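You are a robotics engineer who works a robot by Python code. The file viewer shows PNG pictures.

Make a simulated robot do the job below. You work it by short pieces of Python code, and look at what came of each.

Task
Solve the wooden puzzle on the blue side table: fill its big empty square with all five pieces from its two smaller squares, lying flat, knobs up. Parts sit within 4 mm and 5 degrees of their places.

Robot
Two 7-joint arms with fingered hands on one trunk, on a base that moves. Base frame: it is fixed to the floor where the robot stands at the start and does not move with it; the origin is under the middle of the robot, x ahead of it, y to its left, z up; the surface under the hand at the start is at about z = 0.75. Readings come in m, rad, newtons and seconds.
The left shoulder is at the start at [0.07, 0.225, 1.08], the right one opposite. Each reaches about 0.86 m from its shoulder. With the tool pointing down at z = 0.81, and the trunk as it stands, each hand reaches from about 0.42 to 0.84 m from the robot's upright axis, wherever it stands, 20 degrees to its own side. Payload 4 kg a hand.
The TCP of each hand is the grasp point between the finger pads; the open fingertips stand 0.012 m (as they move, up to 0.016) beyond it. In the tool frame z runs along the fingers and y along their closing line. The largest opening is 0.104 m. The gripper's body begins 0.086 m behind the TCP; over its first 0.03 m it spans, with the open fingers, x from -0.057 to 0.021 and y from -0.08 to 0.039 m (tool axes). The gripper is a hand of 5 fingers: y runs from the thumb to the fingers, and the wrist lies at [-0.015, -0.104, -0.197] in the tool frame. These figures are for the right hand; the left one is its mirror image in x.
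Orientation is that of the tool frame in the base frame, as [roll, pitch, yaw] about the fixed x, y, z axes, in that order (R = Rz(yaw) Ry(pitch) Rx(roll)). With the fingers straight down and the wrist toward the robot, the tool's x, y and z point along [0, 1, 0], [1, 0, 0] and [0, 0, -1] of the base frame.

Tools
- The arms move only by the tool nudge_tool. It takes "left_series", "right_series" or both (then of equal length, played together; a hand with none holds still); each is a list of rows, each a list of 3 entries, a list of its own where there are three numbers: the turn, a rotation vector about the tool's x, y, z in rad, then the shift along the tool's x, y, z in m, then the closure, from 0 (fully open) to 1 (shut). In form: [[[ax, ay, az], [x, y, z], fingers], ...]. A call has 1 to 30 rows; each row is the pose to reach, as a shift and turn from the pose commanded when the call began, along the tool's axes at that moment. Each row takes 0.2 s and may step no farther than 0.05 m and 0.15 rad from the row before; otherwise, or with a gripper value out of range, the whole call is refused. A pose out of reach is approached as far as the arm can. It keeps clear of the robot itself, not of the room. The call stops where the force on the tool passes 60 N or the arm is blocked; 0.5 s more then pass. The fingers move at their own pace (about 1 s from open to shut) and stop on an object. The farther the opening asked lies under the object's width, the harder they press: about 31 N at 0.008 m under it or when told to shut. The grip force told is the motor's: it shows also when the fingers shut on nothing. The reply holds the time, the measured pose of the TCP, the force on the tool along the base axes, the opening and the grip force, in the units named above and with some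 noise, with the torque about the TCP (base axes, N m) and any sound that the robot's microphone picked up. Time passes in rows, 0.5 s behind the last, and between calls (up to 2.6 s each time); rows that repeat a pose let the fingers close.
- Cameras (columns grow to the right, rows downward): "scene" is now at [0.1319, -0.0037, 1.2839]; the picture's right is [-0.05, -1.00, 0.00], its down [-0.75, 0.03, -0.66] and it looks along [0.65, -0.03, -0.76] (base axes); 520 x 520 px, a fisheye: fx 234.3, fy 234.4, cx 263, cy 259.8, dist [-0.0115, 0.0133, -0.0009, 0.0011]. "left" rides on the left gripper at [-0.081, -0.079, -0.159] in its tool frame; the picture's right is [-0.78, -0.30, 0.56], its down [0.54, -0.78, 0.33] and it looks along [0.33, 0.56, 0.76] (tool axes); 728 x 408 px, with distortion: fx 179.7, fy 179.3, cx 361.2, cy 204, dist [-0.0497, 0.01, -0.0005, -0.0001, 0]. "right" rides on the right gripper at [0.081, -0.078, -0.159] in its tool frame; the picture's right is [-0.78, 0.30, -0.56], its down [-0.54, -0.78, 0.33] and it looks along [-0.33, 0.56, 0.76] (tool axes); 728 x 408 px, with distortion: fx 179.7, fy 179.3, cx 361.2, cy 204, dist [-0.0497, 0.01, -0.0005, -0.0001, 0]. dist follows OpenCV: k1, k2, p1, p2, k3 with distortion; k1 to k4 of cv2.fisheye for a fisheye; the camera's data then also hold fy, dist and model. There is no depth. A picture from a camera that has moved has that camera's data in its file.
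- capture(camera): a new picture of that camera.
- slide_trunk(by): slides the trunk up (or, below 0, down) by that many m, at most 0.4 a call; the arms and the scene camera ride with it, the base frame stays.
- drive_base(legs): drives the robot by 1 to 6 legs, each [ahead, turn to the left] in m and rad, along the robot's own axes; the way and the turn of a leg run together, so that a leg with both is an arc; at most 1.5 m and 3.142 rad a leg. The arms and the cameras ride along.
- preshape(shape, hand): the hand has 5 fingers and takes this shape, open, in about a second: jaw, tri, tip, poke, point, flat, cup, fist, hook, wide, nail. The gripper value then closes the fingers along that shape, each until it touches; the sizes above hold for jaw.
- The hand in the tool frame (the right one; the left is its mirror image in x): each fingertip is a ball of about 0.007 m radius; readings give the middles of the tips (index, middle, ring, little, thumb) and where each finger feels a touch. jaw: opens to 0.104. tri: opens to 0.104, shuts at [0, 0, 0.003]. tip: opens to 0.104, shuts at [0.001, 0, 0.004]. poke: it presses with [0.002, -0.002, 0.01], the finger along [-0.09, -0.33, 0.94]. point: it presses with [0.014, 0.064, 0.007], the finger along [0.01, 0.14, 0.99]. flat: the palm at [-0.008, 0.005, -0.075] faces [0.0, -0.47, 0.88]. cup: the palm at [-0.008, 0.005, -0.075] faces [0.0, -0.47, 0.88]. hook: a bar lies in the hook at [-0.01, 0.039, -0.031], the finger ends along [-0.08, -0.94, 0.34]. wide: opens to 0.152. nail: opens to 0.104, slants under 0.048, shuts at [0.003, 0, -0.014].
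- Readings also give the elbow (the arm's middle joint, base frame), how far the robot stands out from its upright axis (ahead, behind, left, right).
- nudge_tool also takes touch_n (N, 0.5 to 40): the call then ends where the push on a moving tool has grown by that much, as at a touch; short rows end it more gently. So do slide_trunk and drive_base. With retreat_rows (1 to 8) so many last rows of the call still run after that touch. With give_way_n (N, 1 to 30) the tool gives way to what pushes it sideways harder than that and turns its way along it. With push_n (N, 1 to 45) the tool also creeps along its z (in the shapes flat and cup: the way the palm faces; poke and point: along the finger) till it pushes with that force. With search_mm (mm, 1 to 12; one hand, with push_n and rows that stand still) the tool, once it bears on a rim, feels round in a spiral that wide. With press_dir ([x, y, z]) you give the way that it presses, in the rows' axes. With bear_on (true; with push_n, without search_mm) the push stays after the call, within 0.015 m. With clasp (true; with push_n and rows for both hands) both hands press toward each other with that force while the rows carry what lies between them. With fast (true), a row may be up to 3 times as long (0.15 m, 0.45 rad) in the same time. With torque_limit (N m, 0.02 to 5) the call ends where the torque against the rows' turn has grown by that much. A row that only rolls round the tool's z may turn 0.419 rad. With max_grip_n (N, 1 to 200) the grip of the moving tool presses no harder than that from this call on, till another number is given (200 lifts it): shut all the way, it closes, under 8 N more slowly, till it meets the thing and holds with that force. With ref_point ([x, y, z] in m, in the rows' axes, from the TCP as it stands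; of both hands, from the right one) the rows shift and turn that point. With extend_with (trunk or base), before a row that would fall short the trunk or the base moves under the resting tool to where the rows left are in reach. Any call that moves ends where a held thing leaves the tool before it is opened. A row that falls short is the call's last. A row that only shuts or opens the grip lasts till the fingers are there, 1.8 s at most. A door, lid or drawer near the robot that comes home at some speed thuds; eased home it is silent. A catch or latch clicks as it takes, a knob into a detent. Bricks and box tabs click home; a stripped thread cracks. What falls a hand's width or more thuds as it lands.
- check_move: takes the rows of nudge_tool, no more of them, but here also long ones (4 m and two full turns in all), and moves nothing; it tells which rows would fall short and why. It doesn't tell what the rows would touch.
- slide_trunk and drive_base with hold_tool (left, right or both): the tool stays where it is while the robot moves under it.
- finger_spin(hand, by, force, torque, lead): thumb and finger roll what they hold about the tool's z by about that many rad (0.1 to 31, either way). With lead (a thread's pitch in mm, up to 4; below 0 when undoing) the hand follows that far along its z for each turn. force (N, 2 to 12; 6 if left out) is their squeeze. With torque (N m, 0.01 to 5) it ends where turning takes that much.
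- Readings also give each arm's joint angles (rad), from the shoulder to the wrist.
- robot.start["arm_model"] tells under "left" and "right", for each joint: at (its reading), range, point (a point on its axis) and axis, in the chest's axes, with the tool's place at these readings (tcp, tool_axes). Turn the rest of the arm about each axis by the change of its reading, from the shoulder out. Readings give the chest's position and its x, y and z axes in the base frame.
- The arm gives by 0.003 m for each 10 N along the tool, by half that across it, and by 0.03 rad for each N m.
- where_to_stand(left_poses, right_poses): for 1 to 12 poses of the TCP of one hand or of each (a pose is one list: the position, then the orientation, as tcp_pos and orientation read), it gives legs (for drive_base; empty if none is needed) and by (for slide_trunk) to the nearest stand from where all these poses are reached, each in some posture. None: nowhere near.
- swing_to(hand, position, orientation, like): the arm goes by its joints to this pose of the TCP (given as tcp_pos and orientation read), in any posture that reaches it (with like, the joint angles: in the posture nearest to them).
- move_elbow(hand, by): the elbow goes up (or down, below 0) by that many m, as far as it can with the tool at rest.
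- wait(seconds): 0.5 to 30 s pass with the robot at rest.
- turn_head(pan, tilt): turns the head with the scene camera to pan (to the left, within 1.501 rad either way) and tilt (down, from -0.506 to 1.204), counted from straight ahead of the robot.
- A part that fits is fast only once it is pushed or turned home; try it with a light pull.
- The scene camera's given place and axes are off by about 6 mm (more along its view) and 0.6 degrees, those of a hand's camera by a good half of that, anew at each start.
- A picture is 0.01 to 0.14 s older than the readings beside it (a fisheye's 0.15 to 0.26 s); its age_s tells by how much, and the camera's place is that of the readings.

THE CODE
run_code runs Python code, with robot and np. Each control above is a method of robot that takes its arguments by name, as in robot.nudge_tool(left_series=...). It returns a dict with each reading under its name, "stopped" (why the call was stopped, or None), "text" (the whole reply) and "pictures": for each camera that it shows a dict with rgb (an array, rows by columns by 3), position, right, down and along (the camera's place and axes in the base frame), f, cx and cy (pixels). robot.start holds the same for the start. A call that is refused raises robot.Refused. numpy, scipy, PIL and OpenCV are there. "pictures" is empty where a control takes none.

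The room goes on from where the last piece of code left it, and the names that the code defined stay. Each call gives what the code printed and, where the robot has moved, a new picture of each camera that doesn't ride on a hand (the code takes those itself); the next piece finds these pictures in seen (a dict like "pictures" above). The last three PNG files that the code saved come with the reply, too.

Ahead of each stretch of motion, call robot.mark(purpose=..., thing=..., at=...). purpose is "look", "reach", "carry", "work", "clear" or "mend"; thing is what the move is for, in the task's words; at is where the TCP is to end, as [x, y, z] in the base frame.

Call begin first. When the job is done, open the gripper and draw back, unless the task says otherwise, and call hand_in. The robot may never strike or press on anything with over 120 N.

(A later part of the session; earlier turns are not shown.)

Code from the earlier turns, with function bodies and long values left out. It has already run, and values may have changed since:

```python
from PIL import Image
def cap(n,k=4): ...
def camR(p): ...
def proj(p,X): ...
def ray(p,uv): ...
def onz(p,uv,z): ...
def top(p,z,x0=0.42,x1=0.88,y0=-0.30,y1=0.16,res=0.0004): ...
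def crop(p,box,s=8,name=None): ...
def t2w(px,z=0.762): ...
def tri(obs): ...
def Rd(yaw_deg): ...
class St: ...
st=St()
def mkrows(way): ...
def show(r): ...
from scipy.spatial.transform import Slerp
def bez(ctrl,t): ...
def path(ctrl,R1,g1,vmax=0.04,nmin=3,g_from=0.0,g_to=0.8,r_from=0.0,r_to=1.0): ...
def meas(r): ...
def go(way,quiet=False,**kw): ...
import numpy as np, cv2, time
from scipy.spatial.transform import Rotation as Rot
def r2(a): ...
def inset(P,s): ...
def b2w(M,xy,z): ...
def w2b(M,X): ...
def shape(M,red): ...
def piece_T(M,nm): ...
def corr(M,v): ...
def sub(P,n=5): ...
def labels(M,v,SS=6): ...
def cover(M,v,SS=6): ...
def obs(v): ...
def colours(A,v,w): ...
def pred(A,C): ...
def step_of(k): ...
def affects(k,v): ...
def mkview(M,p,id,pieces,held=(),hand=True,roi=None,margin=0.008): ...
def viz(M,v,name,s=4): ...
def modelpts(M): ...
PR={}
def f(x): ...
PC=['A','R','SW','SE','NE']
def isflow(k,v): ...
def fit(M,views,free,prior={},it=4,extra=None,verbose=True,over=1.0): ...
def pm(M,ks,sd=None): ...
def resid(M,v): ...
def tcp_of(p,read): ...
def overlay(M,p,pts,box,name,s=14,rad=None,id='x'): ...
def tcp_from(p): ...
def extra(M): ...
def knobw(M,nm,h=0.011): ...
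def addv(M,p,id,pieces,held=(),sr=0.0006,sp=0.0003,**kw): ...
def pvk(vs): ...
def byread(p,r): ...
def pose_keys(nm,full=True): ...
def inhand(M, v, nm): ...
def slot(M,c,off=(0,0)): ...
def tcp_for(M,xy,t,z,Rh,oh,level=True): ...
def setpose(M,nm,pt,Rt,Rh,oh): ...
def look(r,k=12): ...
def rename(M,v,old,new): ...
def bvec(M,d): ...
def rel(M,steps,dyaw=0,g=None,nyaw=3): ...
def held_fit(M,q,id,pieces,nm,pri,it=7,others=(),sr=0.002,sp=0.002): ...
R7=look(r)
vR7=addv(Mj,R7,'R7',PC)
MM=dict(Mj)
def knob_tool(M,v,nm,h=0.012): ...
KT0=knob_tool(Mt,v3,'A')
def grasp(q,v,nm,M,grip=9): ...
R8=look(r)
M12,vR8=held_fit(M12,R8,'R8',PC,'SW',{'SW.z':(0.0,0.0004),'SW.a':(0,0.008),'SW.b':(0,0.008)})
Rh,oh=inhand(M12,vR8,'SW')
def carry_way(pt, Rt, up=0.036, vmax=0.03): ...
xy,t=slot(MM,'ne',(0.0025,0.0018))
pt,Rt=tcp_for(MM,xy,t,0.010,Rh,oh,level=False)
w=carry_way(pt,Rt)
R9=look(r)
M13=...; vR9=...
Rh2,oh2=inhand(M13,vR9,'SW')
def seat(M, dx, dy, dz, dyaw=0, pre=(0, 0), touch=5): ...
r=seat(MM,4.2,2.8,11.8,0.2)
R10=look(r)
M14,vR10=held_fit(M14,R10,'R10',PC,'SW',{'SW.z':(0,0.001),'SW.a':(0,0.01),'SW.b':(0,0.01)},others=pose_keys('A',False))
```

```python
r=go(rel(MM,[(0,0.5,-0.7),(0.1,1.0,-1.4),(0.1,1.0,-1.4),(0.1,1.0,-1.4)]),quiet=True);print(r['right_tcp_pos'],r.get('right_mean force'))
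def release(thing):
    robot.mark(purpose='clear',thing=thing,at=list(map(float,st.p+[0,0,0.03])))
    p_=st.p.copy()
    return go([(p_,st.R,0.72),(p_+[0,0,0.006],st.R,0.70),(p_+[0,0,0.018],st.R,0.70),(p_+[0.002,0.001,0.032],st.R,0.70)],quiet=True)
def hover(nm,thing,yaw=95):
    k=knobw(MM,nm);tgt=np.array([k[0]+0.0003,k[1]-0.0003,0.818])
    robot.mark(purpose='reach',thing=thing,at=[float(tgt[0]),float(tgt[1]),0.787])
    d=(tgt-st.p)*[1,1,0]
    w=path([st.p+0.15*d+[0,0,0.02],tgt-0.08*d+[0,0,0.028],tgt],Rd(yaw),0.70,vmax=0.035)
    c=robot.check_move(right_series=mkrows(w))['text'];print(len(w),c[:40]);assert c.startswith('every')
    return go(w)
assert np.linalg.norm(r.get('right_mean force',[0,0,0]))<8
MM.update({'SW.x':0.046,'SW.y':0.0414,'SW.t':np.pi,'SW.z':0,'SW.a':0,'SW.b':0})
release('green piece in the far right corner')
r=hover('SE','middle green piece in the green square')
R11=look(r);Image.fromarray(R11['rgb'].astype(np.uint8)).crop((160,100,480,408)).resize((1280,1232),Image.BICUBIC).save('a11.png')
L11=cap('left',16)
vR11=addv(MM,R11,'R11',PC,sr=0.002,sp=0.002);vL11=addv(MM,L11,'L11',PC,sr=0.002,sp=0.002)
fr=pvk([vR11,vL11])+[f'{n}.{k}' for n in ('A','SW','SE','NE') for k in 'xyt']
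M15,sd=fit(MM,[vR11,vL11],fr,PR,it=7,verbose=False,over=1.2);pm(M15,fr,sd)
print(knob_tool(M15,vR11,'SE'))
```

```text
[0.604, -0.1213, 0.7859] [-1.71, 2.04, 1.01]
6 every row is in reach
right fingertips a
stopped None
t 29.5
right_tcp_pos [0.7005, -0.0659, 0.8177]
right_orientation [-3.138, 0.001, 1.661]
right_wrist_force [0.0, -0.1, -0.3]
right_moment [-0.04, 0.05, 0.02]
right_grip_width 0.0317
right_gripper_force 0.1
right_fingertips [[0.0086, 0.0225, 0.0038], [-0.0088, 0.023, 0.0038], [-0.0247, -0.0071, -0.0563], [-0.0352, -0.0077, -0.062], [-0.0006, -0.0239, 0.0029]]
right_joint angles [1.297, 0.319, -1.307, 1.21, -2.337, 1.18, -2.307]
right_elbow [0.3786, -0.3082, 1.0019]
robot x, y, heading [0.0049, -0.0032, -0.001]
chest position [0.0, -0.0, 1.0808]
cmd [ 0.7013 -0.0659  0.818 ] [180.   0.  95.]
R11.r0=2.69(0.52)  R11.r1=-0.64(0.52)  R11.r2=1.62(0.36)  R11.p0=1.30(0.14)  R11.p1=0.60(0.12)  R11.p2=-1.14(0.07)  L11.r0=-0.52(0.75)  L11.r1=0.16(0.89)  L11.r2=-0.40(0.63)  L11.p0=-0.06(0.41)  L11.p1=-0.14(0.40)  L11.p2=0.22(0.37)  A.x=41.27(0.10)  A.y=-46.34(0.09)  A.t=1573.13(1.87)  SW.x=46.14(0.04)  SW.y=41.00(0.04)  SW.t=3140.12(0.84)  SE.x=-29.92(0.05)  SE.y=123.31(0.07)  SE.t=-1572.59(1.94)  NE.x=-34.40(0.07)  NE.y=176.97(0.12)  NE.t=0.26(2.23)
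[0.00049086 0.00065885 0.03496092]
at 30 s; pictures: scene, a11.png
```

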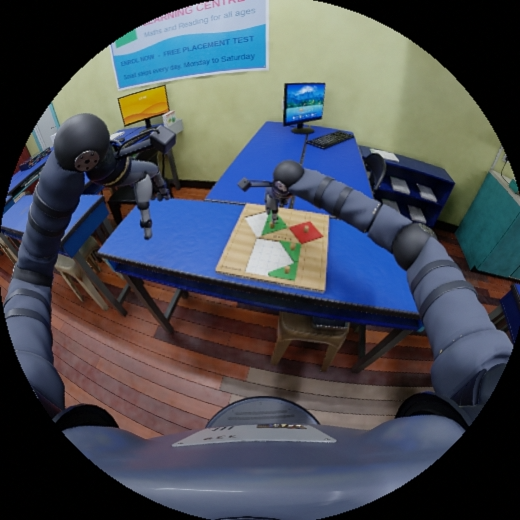

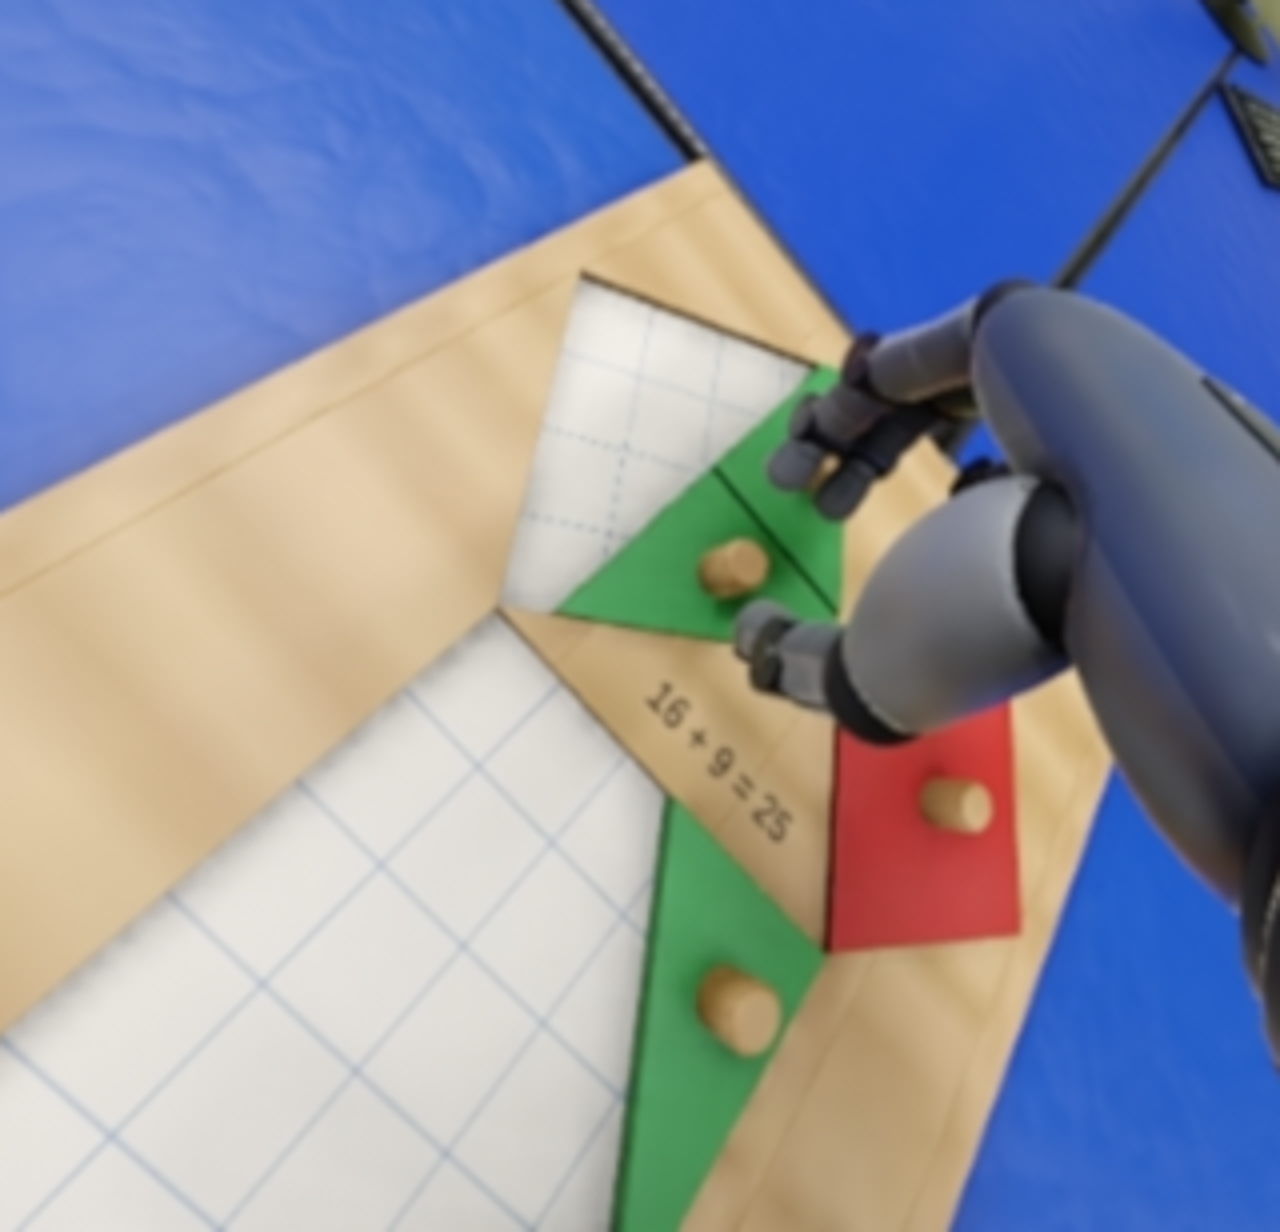

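```python
for n in ('A','SW','SE','NE'):
    for k in 'xyt': MM[f'{n}.{k}']=M15[f'{n}.{k}']
def grasp(q,v,nm,M,grip=9):
    kt=knob_tool(M,v,nm);d=q['Rt'].apply(kt-KT0);tgt=st.p+d;print('shift',d)
    w=path([tgt+[0,0,0.018],tgt],st.R,0.77,vmax=0.012,g_to=0.4)
    w+=[(tgt,st.R,0.80),(tgt,st.R,1.0),(tgt,st.R,1.0)]
    r=go(w,max_grip_n=grip);print(r.get('right_mean force'));return r
r=grasp(R11,vR11,'SE',M15)
R12=look(r);crop(R12,(280,160,410,300),9,'a12.png')
M16=dict(MM)
for k in 'rp':
    for i in range(3): M16[f'R12.{k}{i}']=M15[f'R11.{k}{i}']
M16,vR12=held_fit(M16,R12,'R12',PC,'SE',{'SE.z':(0.0,0.0004),'SE.a':(0,0.008),'SE.b':(0,0.008)})
Rh,oh=inhand(M16,vR12,'SE');print(np.degrees(Rh.as_euler('xyz')),oh,knob_tool(M16,vR12,'SE'))
```

```text
shift [ 0.00041193  0.00056569 -0.0314749 ]
stopped None
t 32.3
right_tcp_pos [0.7022, -0.0647, 0.7884]
right_orientation [-3.14, 0.001, 1.661]
right_wrist_force [-0.4, -0.7, 0.9]
right_moment [-0.01, -0.05, 0.0]
right_grip_width 0.0079
right_gripper_force 6.9
right_fingertips [[0.0075, 0.0103, 0.0034], [-0.008, 0.0116, 0.0036], [-0.025, -0.0069, -0.0573], [-0.0355, -0.0077, -0.0642], [0.0001, -0.0121, 0.0034]]
right_joint angles [1.258, 0.307, -1.33, 1.178, -2.367, 1.124, -2.293]
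right_elbow [0.377, -0.3067, 0.9895]
robot x, y, heading [0.0049, -0.0032, -0.001]
chest position [-0.0001, -0.0, 1.0808]
right_touch [[0.0039, 0.006, 0.0045], [-0.0058, 0.0078, 0.0042], None, None, [-0.0009, -0.0057, 0.0028]]
cmd [ 0.7017 -0.0654  0.7865] [180.   0.  95.]
[-0.13, 0.28, 0.2]
SE.x=-29.39(0.06)  SE.y=123.77(0.21)  SE.t=-1585.84(2.81)  SE.z=0.19(0.27)  SE.a=-4.51(6.77)  SE.b=-8.40(5.81)
R12.r0=2.09  R12.r1=-0.45  R12.r2=2.53  R12.p0=0.75  R12.p1=1.18  R12.p2=-1.01
[-179.3327296     0.39520997  -68.38570058] [-0.00299242 -0.00093062  0.02374895] [-1.08241000e-03 -3.78701026e-05  4.86267121e-03]
at 32 s; pictures: scene, a12.png
```

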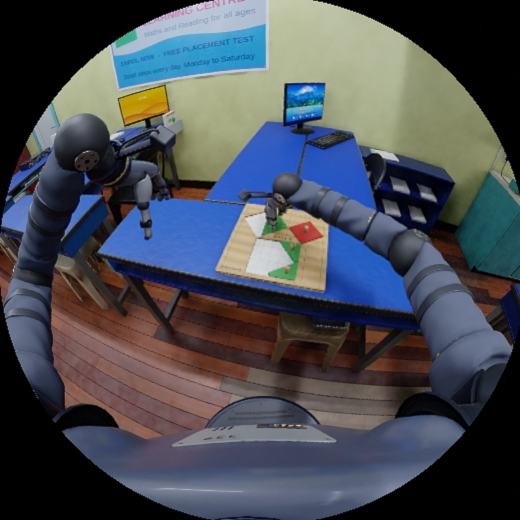

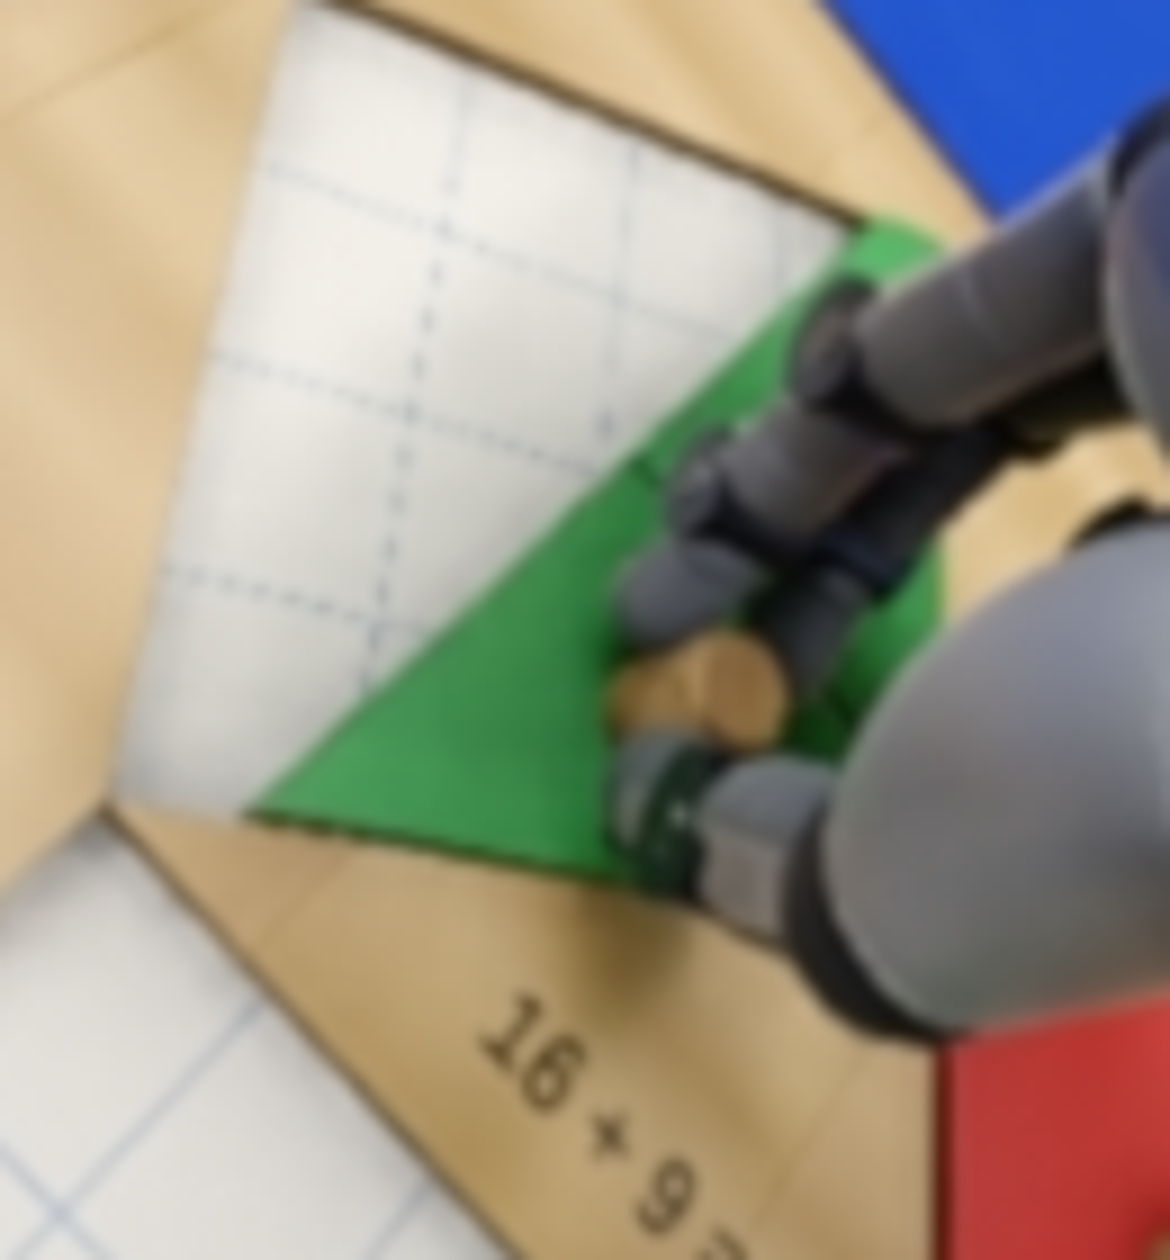

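```python
xy,t=slot(MM,'nw',(0.0025,0.0017))
pt,Rt=tcp_for(MM,xy,t,0.010,Rh,oh,level=False);print(pt,np.degrees(Rt.as_euler('xyz')))
pt=pt+(st.p-R12['tcp'])*0.3
robot.mark(purpose='carry',thing='green piece to the far left corner of the big square',at=list(map(float,pt-[0,0,0.010])))
w=carry_way(pt,Rt,up=0.024,vmax=0.024)
print(len(w),[np.round((q[0]-st.p)*1000).tolist() for q in w],robot.check_move(right_series=mkrows(w))['text'][:30])
r=go(w)
R13=look(r);crop(R13,(280,160,410,300),9,'a13.png')
M17=dict(MM);setpose(M17,'SE',R13['tcp'],R13['Rt'],Rh,oh);pm(M17,pose_keys('SE'));print(xy,t)
M17,vR13=held_fit(M17,R13,'R13',PC,'SE',{'SE.z':(M17['SE.z'],0.0005),'SE.a':(M17['SE.a'],0.006),'SE.b':(M17['SE.b'],0.006)},it=9)
Rh2,oh2=inhand(M17,vR13,'SE');print(np.degrees(Rh2.as_euler('xyz')),oh2,knob_tool(M17,vR13,'SE'))
viz(M17,vR13,'v2.png',3)
```

```text
[ 0.6262413  -0.03417809  0.79897466] [180.          0.         95.9266411]
8 [[0.0, 0.0, 4.0], [-1.0, 1.0, 17.0], [-13.0, 5.0, 29.0], [-33.0, 14.0, 30.0], [-54.0, 22.0, 30.0], [-70.0, 29.0, 26.0], [-76.0, 31.0, 16.0], [-76.0, 31.0, 12.0]] every row is in reach
right fi
stopped None
t 34.3
right_tcp_pos [0.6263, -0.0347, 0.7979]
right_orientation [3.138, 0.001, 1.674]
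right_wrist_force [-0.7, -0.4, -0.1]
right_moment [-0.03, 0.0, -0.02]
right_grip_width 0.0074
right_gripper_force 9.3
right_fingertips [[0.0092, 0.0091, 0.0026], [-0.0091, 0.0124, 0.004], [-0.0244, -0.0044, -0.0657], [-0.0379, -0.0056, -0.0707], [0.0006, -0.0113, 0.0033]]
right_joint angles [1.223, 0.377, -1.344, 1.532, -2.452, 1.302, -2.086]
right_elbow [0.3677, -0.3292, 0.9789]
robot x, y, heading [0.0049, -0.0032, -0.001]
chest position [0.0008, -0.0003, 1.0812]
right_touch [[0.0049, 0.006, 0.003], [-0.0059, 0.0081, 0.0037], None, None, [-0.0006, -0.0053, 0.0027]]
cmd [ 0.6261 -0.0344  0.7984] [180.     0.    95.93]
SE.x=-38.59  SE.y=43.36  SE.t=-1568.38  SE.z=8.92  SE.a=-3.78  SE.b=-8.98
[-0.03901127  0.04308271] 4.71238898038469
SE.x=-38.87(0.09)  SE.y=43.17(0.21)  SE.t=-1679.34(2.50)  SE.z=9.51(0.33)  SE.a=-2.84(5.41)  SE.b=-10.46(5.17)
R13.r0=3.04  R13.r1=1.87  R13.r2=2.92  R13.p0=0.29  R13.p1=0.81  R13.p2=-1.37
[-179.04505723    0.44795906  -62.09424867] [-0.00256325 -0.00038495  0.02433437] [-0.0006869   0.00077139  0.00545902]
at 34 s; pictures: scene, a13.png
```

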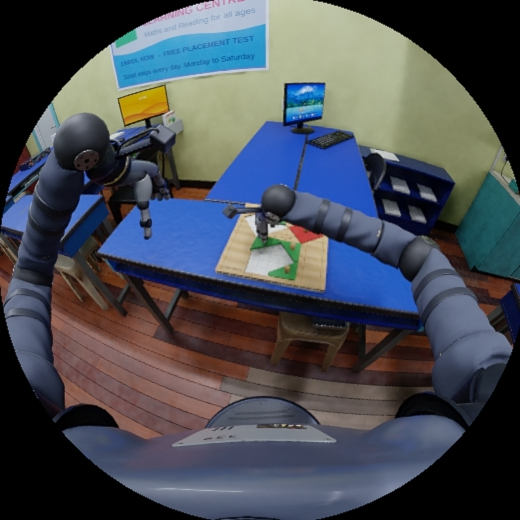

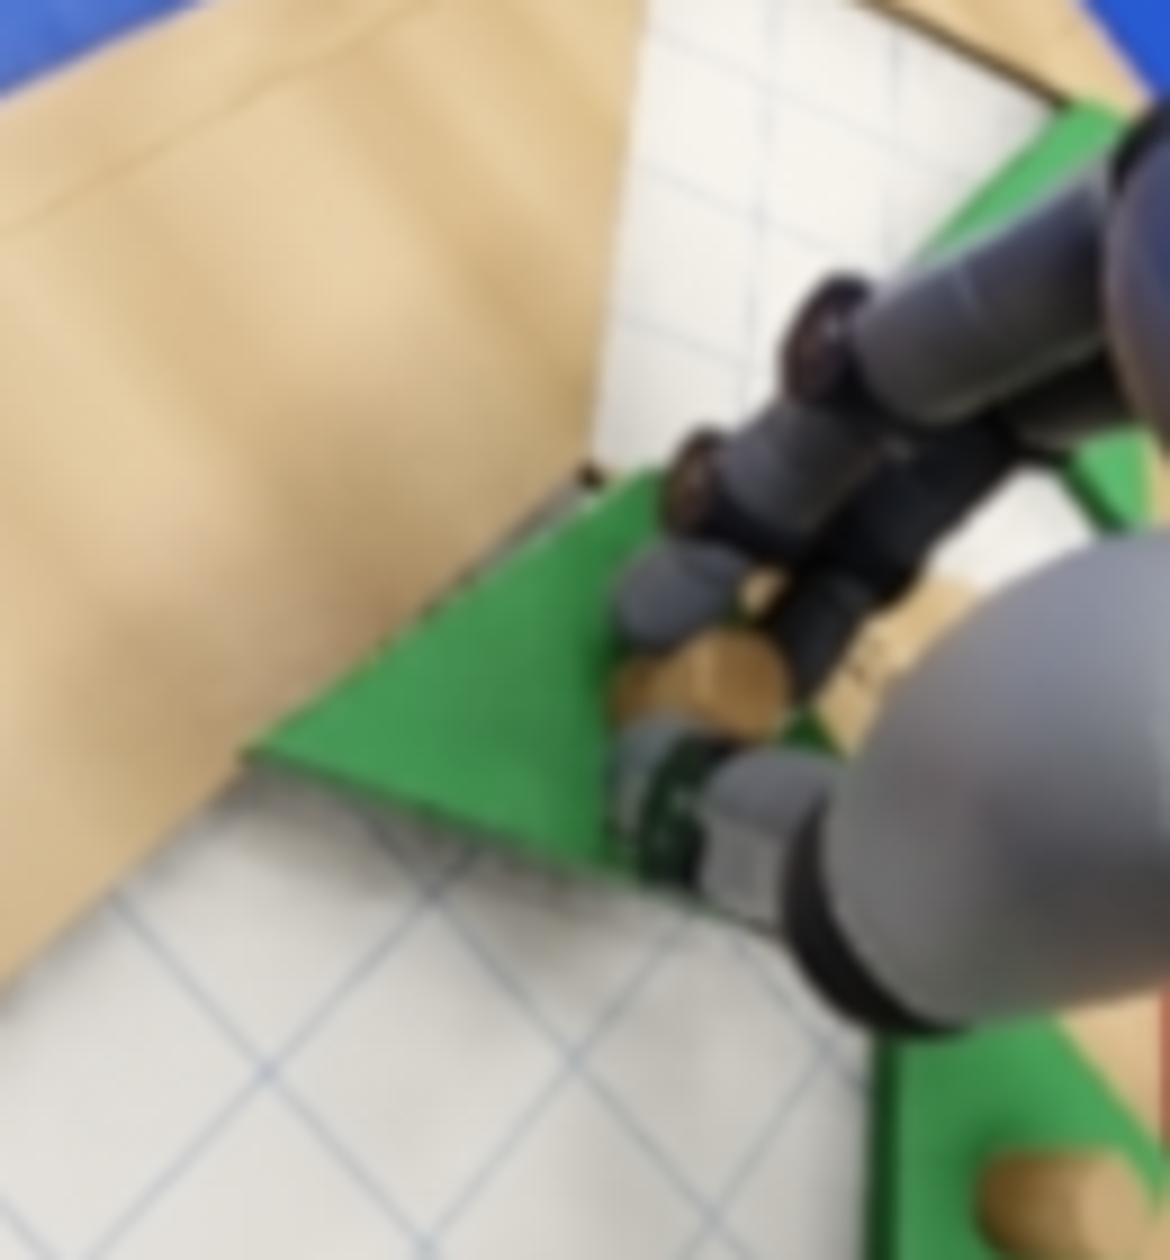

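View /workdir/runs/start0/v2.png

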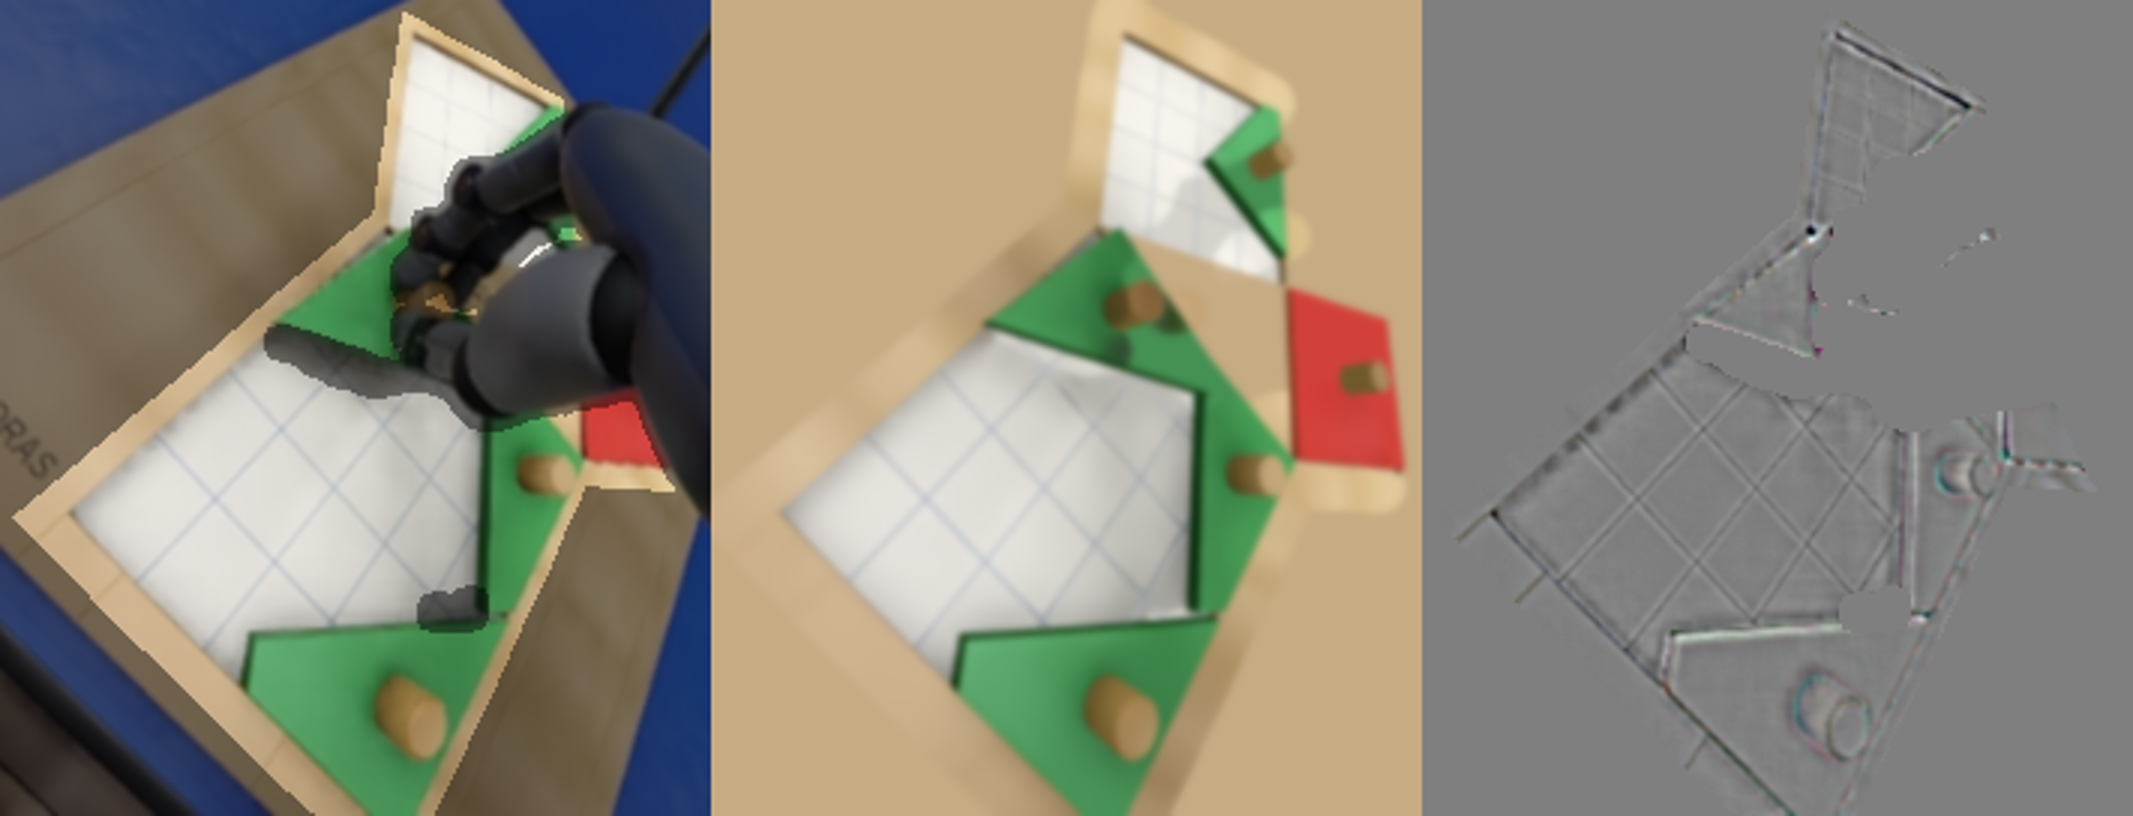

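```python
L13=cap('left',16);crop(L13,(440,110,560,215),10,'l13.png')
vL13=addv(M17,L13,'L13',PC,held=('SE',),sr=0.001,sp=0.001)
fr=pose_keys('SE')+pvk([vR13,vL13])
M18,sd=fit(M17,[vR13,vL13],fr,{**PR,'SE.z':(0.009,0.001),'SE.a':(0,0.03),'SE.b':(0,0.03)},it=7,verbose=False,over=1.2);pm(M18,fr,sd)
viz(M18,vL13,'v0.png')
```

```text
SE.x=-38.89(0.08)  SE.y=43.24(0.26)  SE.t=-1683.39(2.24)  SE.z=9.88(0.37)  SE.a=20.95(9.49)  SE.b=-1.61(7.81)  R13.r0=3.14(0.43)  R13.r1=1.92(0.71)  R13.r2=3.03(0.45)  R13.p0=0.29(0.19)  R13.p1=0.83(0.11)  R13.p2=-1.39(0.05)  L13.r0=0.19(0.58)  L13.r1=-0.69(0.77)  L13.r2=0.08(0.69)  L13.p0=-0.35(0.36)  L13.p1=0.00(0.36)  L13.p2=-0.50(0.30)
at 34 s; pictures: l13.png
```

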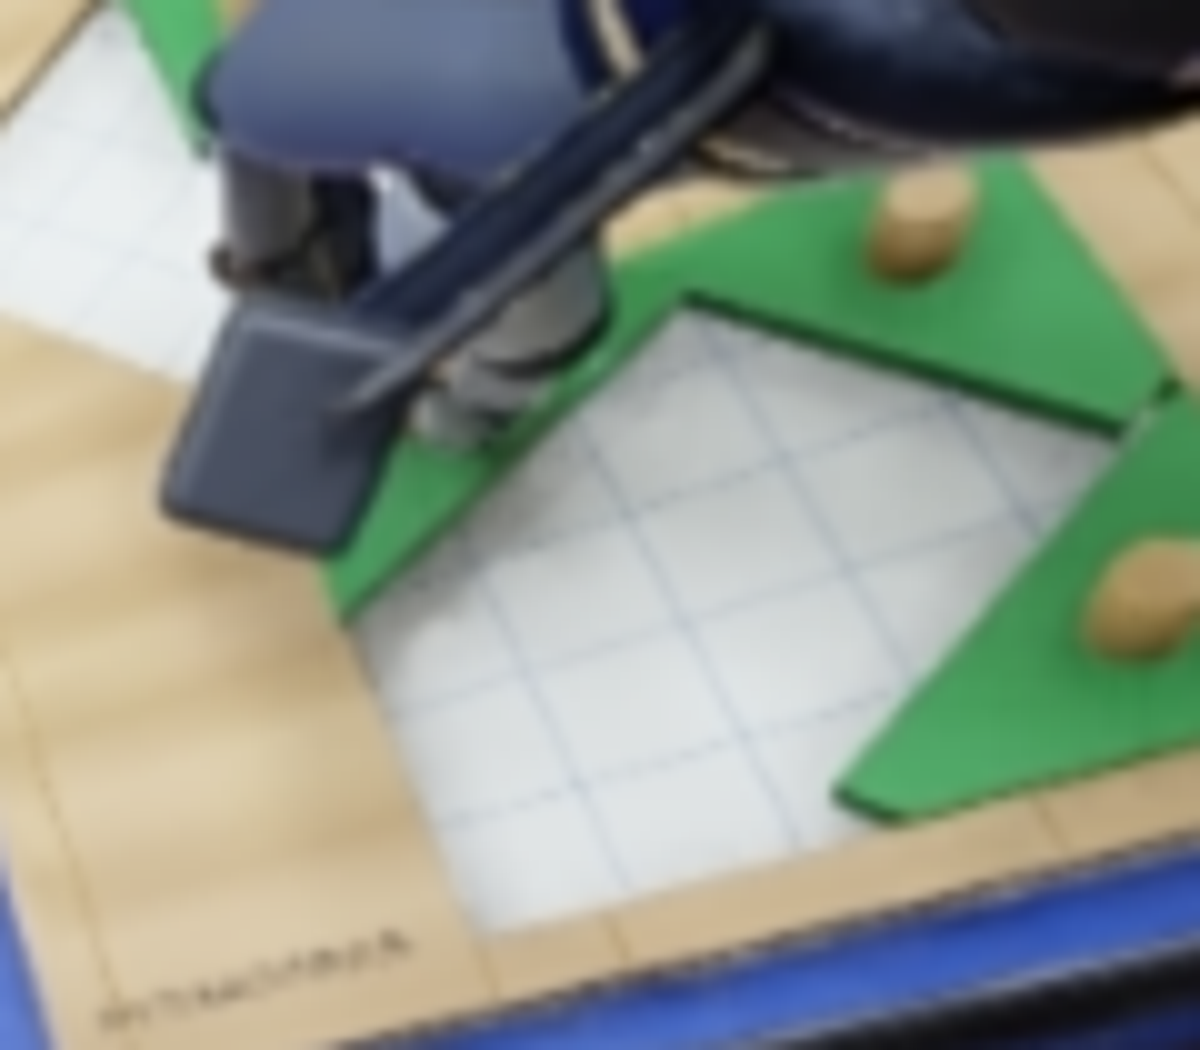

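View /workdir/runs/start0/v0.png

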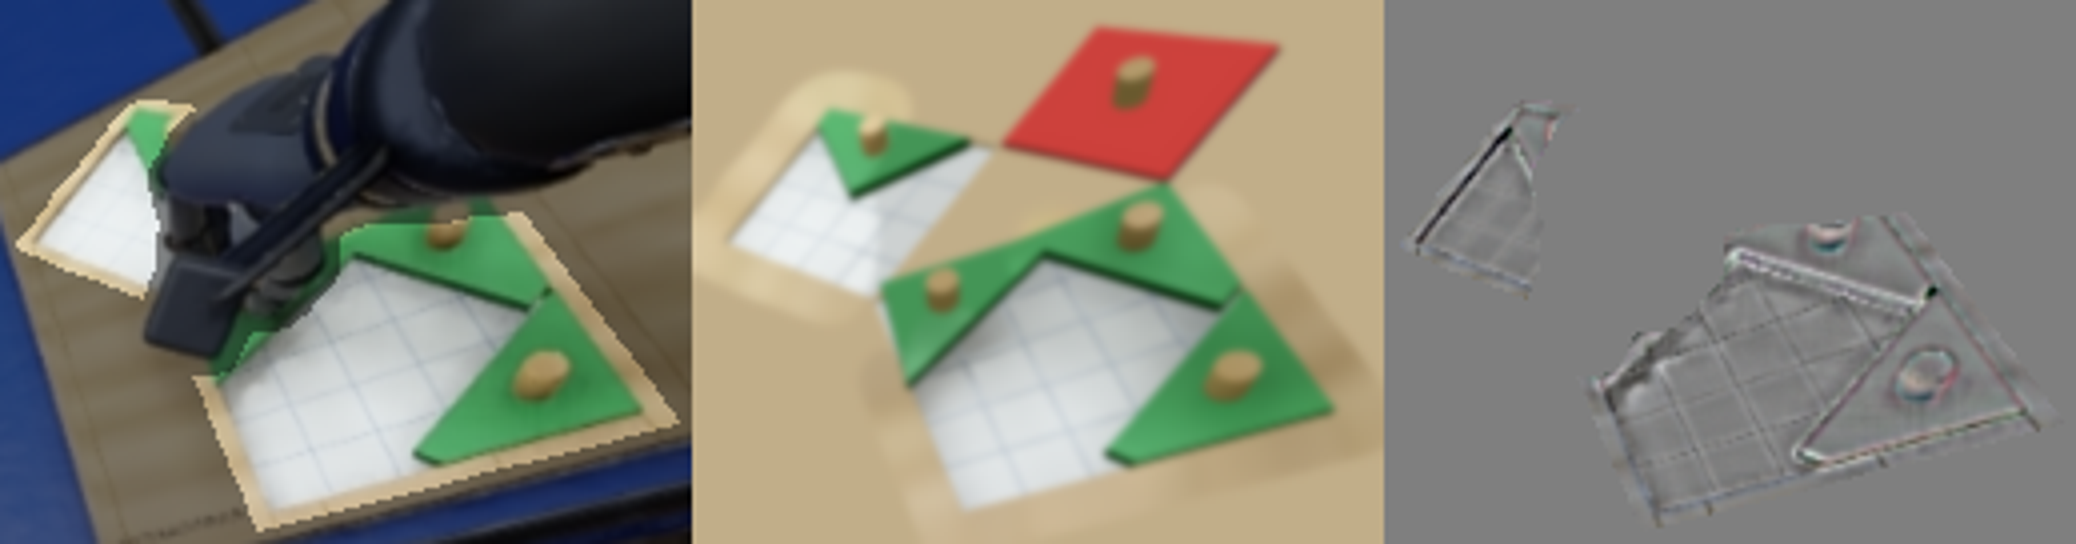

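```python
dx,dy,dz=-3.7,4.5,11.3
steps=[(0,0,-0.3),(0,0,-0.9),(0,0,-2.5),(0,0,-5.5),(0,0,-8.0)]
for f,g in ((0.15,0.80),(0.4,0.86),(0.65,0.90),(0.85,0.95),(1,1),(1,1),(1,1)): steps.append((dx*f,dy*f,-g*dz))
r=go(rel(MM,steps,6.35,nyaw=2),touch_n=5);print('mean',r.get('right_mean force'))
R14=look(r);crop(R14,(280,160,410,300),9,'a14.png')
M19=dict(M18);M19.update({'SE.x':-0.0411,'SE.y':0.0462,'SE.t':-np.pi/2,'SE.z':0,'SE.a':0,'SE.b':0})
for k in 'rp':
    for i in range(3): M19[f'R14.{k}{i}']=M18[f'R13.{k}{i}']
M19,vR14=held_fit(M19,R14,'R14',PC,'SE',{'SE.z':(0,0.001),'SE.a':(0,0.01),'SE.b':(0,0.01)},others=pose_keys('A',False)+pose_keys('SW',False))
```

```text
stopped None
t 37.0
right_tcp_pos [0.6297, -0.0329, 0.7882]
right_orientation [3.14, 0.001, 1.783]
right_wrist_force [-3.0, -1.5, 2.1]
right_moment [-0.01, 0.01, -0.02]
right_grip_width 0.0075
right_gripper_force 9.1
right_fingertips [[0.0097, 0.0082, 0.0026], [-0.0092, 0.0111, 0.0044], [-0.0244, -0.0044, -0.0657], [-0.0379, -0.0056, -0.0707], [0.0004, -0.0106, 0.0025]]
right_joint angles [1.216, 0.386, -1.356, 1.497, -2.41, 1.208, -2.204]
right_elbow [0.3652, -0.3302, 0.9744]
robot x, y, heading [0.0049, -0.0032, -0.001]
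chest position [0.0003, -0.0007, 1.0812]
right_touch [[0.0044, 0.0043, 0.003], [-0.006, 0.0072, 0.0037], None, None, [-0.0012, -0.0061, 0.003]]
cmd [ 0.6314 -0.032   0.7871] [180.     0.   102.28]
mean [-2.03, -2.24, 1.18]
SE.x=-41.22(0.09)  SE.y=46.08(0.27)  SE.t=-1569.99(2.99)  SE.z=-0.25(0.37)  SE.a=2.66(6.78)  SE.b=-1.30(6.55)  A.x=40.61(0.07)  A.y=-46.49(0.04)  A.t=1565.41(0.95)  SW.x=45.73(0.05)  SW.y=40.78(0.06)  SW.t=3139.61(1.62)
R14.r0=3.16  R14.r1=2.35  R14.r2=2.06  R14.p0=-0.12  R14.p1=-0.01  R14.p2=-0.33
at 37 s; pictures: scene, a14.png
```

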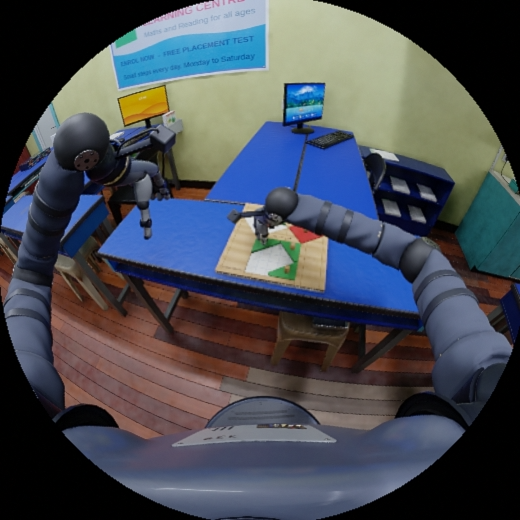

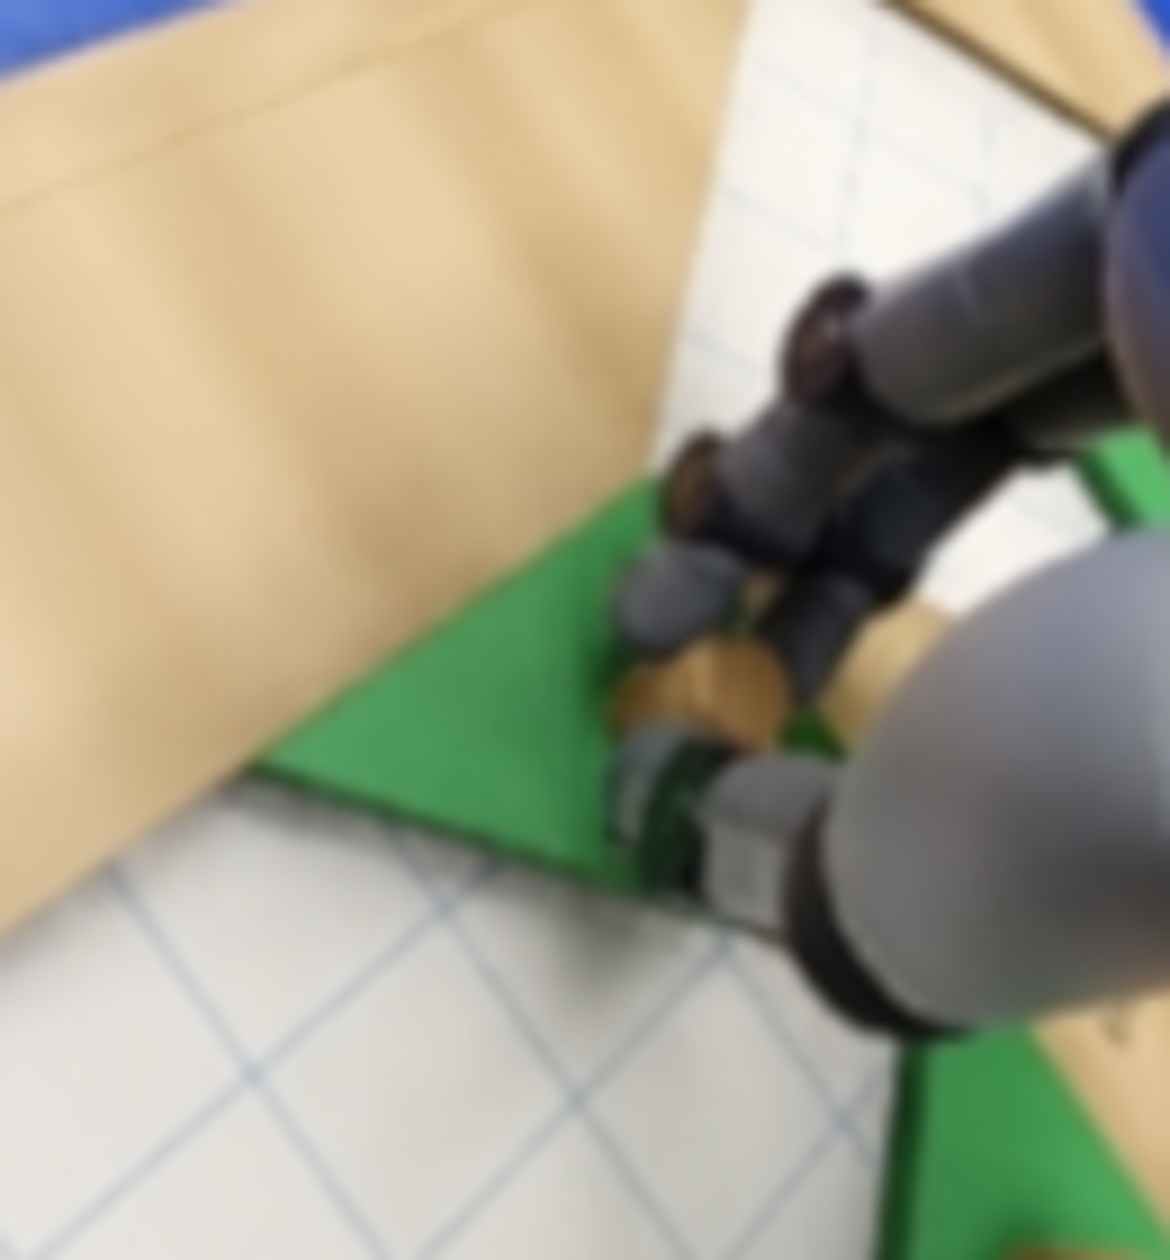

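```python
MM.update({'SE.x':-0.0412,'SE.y':0.0461,'SE.t':-np.pi/2,'SE.z':0,'SE.a':0,'SE.b':0})
release('green piece in the far left corner')
r=hover('NE','last green piece in the green square',yaw=100)
R15=look(r);Image.fromarray(R15['rgb'].astype(np.uint8)).crop((160,100,480,408)).resize((1280,1232),Image.BICUBIC).save('a15.png')
L15=cap('left',16)
vR15=addv(MM,R15,'R15',PC,sr=0.002,sp=0.002);vL15=addv(MM,L15,'L15',PC,sr=0.002,sp=0.002)
fr=pvk([vR15,vL15])+[f'{n}.{k}' for n in ('A','SW','SE','NE') for k in 'xyt']
M20,sd=fit(MM,[vR15,vL15],fr,PR,it=7,verbose=False,over=1.2);pm(M20,fr,sd)
print(knob_tool(M20,vR15,'NE'))
```

```text
7 every row is in reach
right fingertips a
stopped None
t 41.2
right_tcp_pos [0.7508, -0.0778, 0.8185]
right_orientation [3.141, -0.002, 1.749]
right_wrist_force [0.5, -0.4, 0.4]
right_moment [-0.02, -0.03, 0.03]
right_grip_width 0.0307
right_gripper_force 0.0
right_fingertips [[0.0094, 0.0224, 0.004], [-0.0092, 0.0231, 0.0039], [-0.0247, -0.0072, -0.0552], [-0.037, -0.0081, -0.062], [-0.0003, -0.0229, 0.0028]]
right_joint angles [1.342, 0.218, -1.278, 0.885, -2.206, 1.037, -2.613]
right_elbow [0.39, -0.2795, 1.0098]
robot x, y, heading [0.0049, -0.0032, -0.001]
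chest position [0.001, -0.0008, 1.0766]
cmd [ 0.7518 -0.0777  0.818 ] [180.   0. 100.]
R15.r0=4.71(0.47)  R15.r1=6.69(0.53)  R15.r2=1.35(0.33)  R15.p0=-1.17(0.13)  R15.p1=-0.41(0.10)  R15.p2=-1.71(0.08)  L15.r0=-0.12(0.74)  L15.r1=0.26(0.78)  L15.r2=0.45(0.57)  L15.p0=-0.26(0.35)  L15.p1=-0.37(0.38)  L15.p2=0.27(0.36)  A.x=41.19(0.10)  A.y=-46.32(0.08)  A.t=1573.14(1.98)  SW.x=46.11(0.05)  SW.y=40.96(0.04)  SW.t=3143.53(1.30)  SE.x=-41.33(0.03)  SE.y=45.96(0.03)  SE.t=-1574.41(0.67)  NE.x=-34.34(0.05)  NE.y=176.88(0.04)  NE.t=-2.85(1.30)
[-7.07594496e-04  4.03546283e-05  3.60179295e-02]
at 41 s; pictures: scene, a15.png
```

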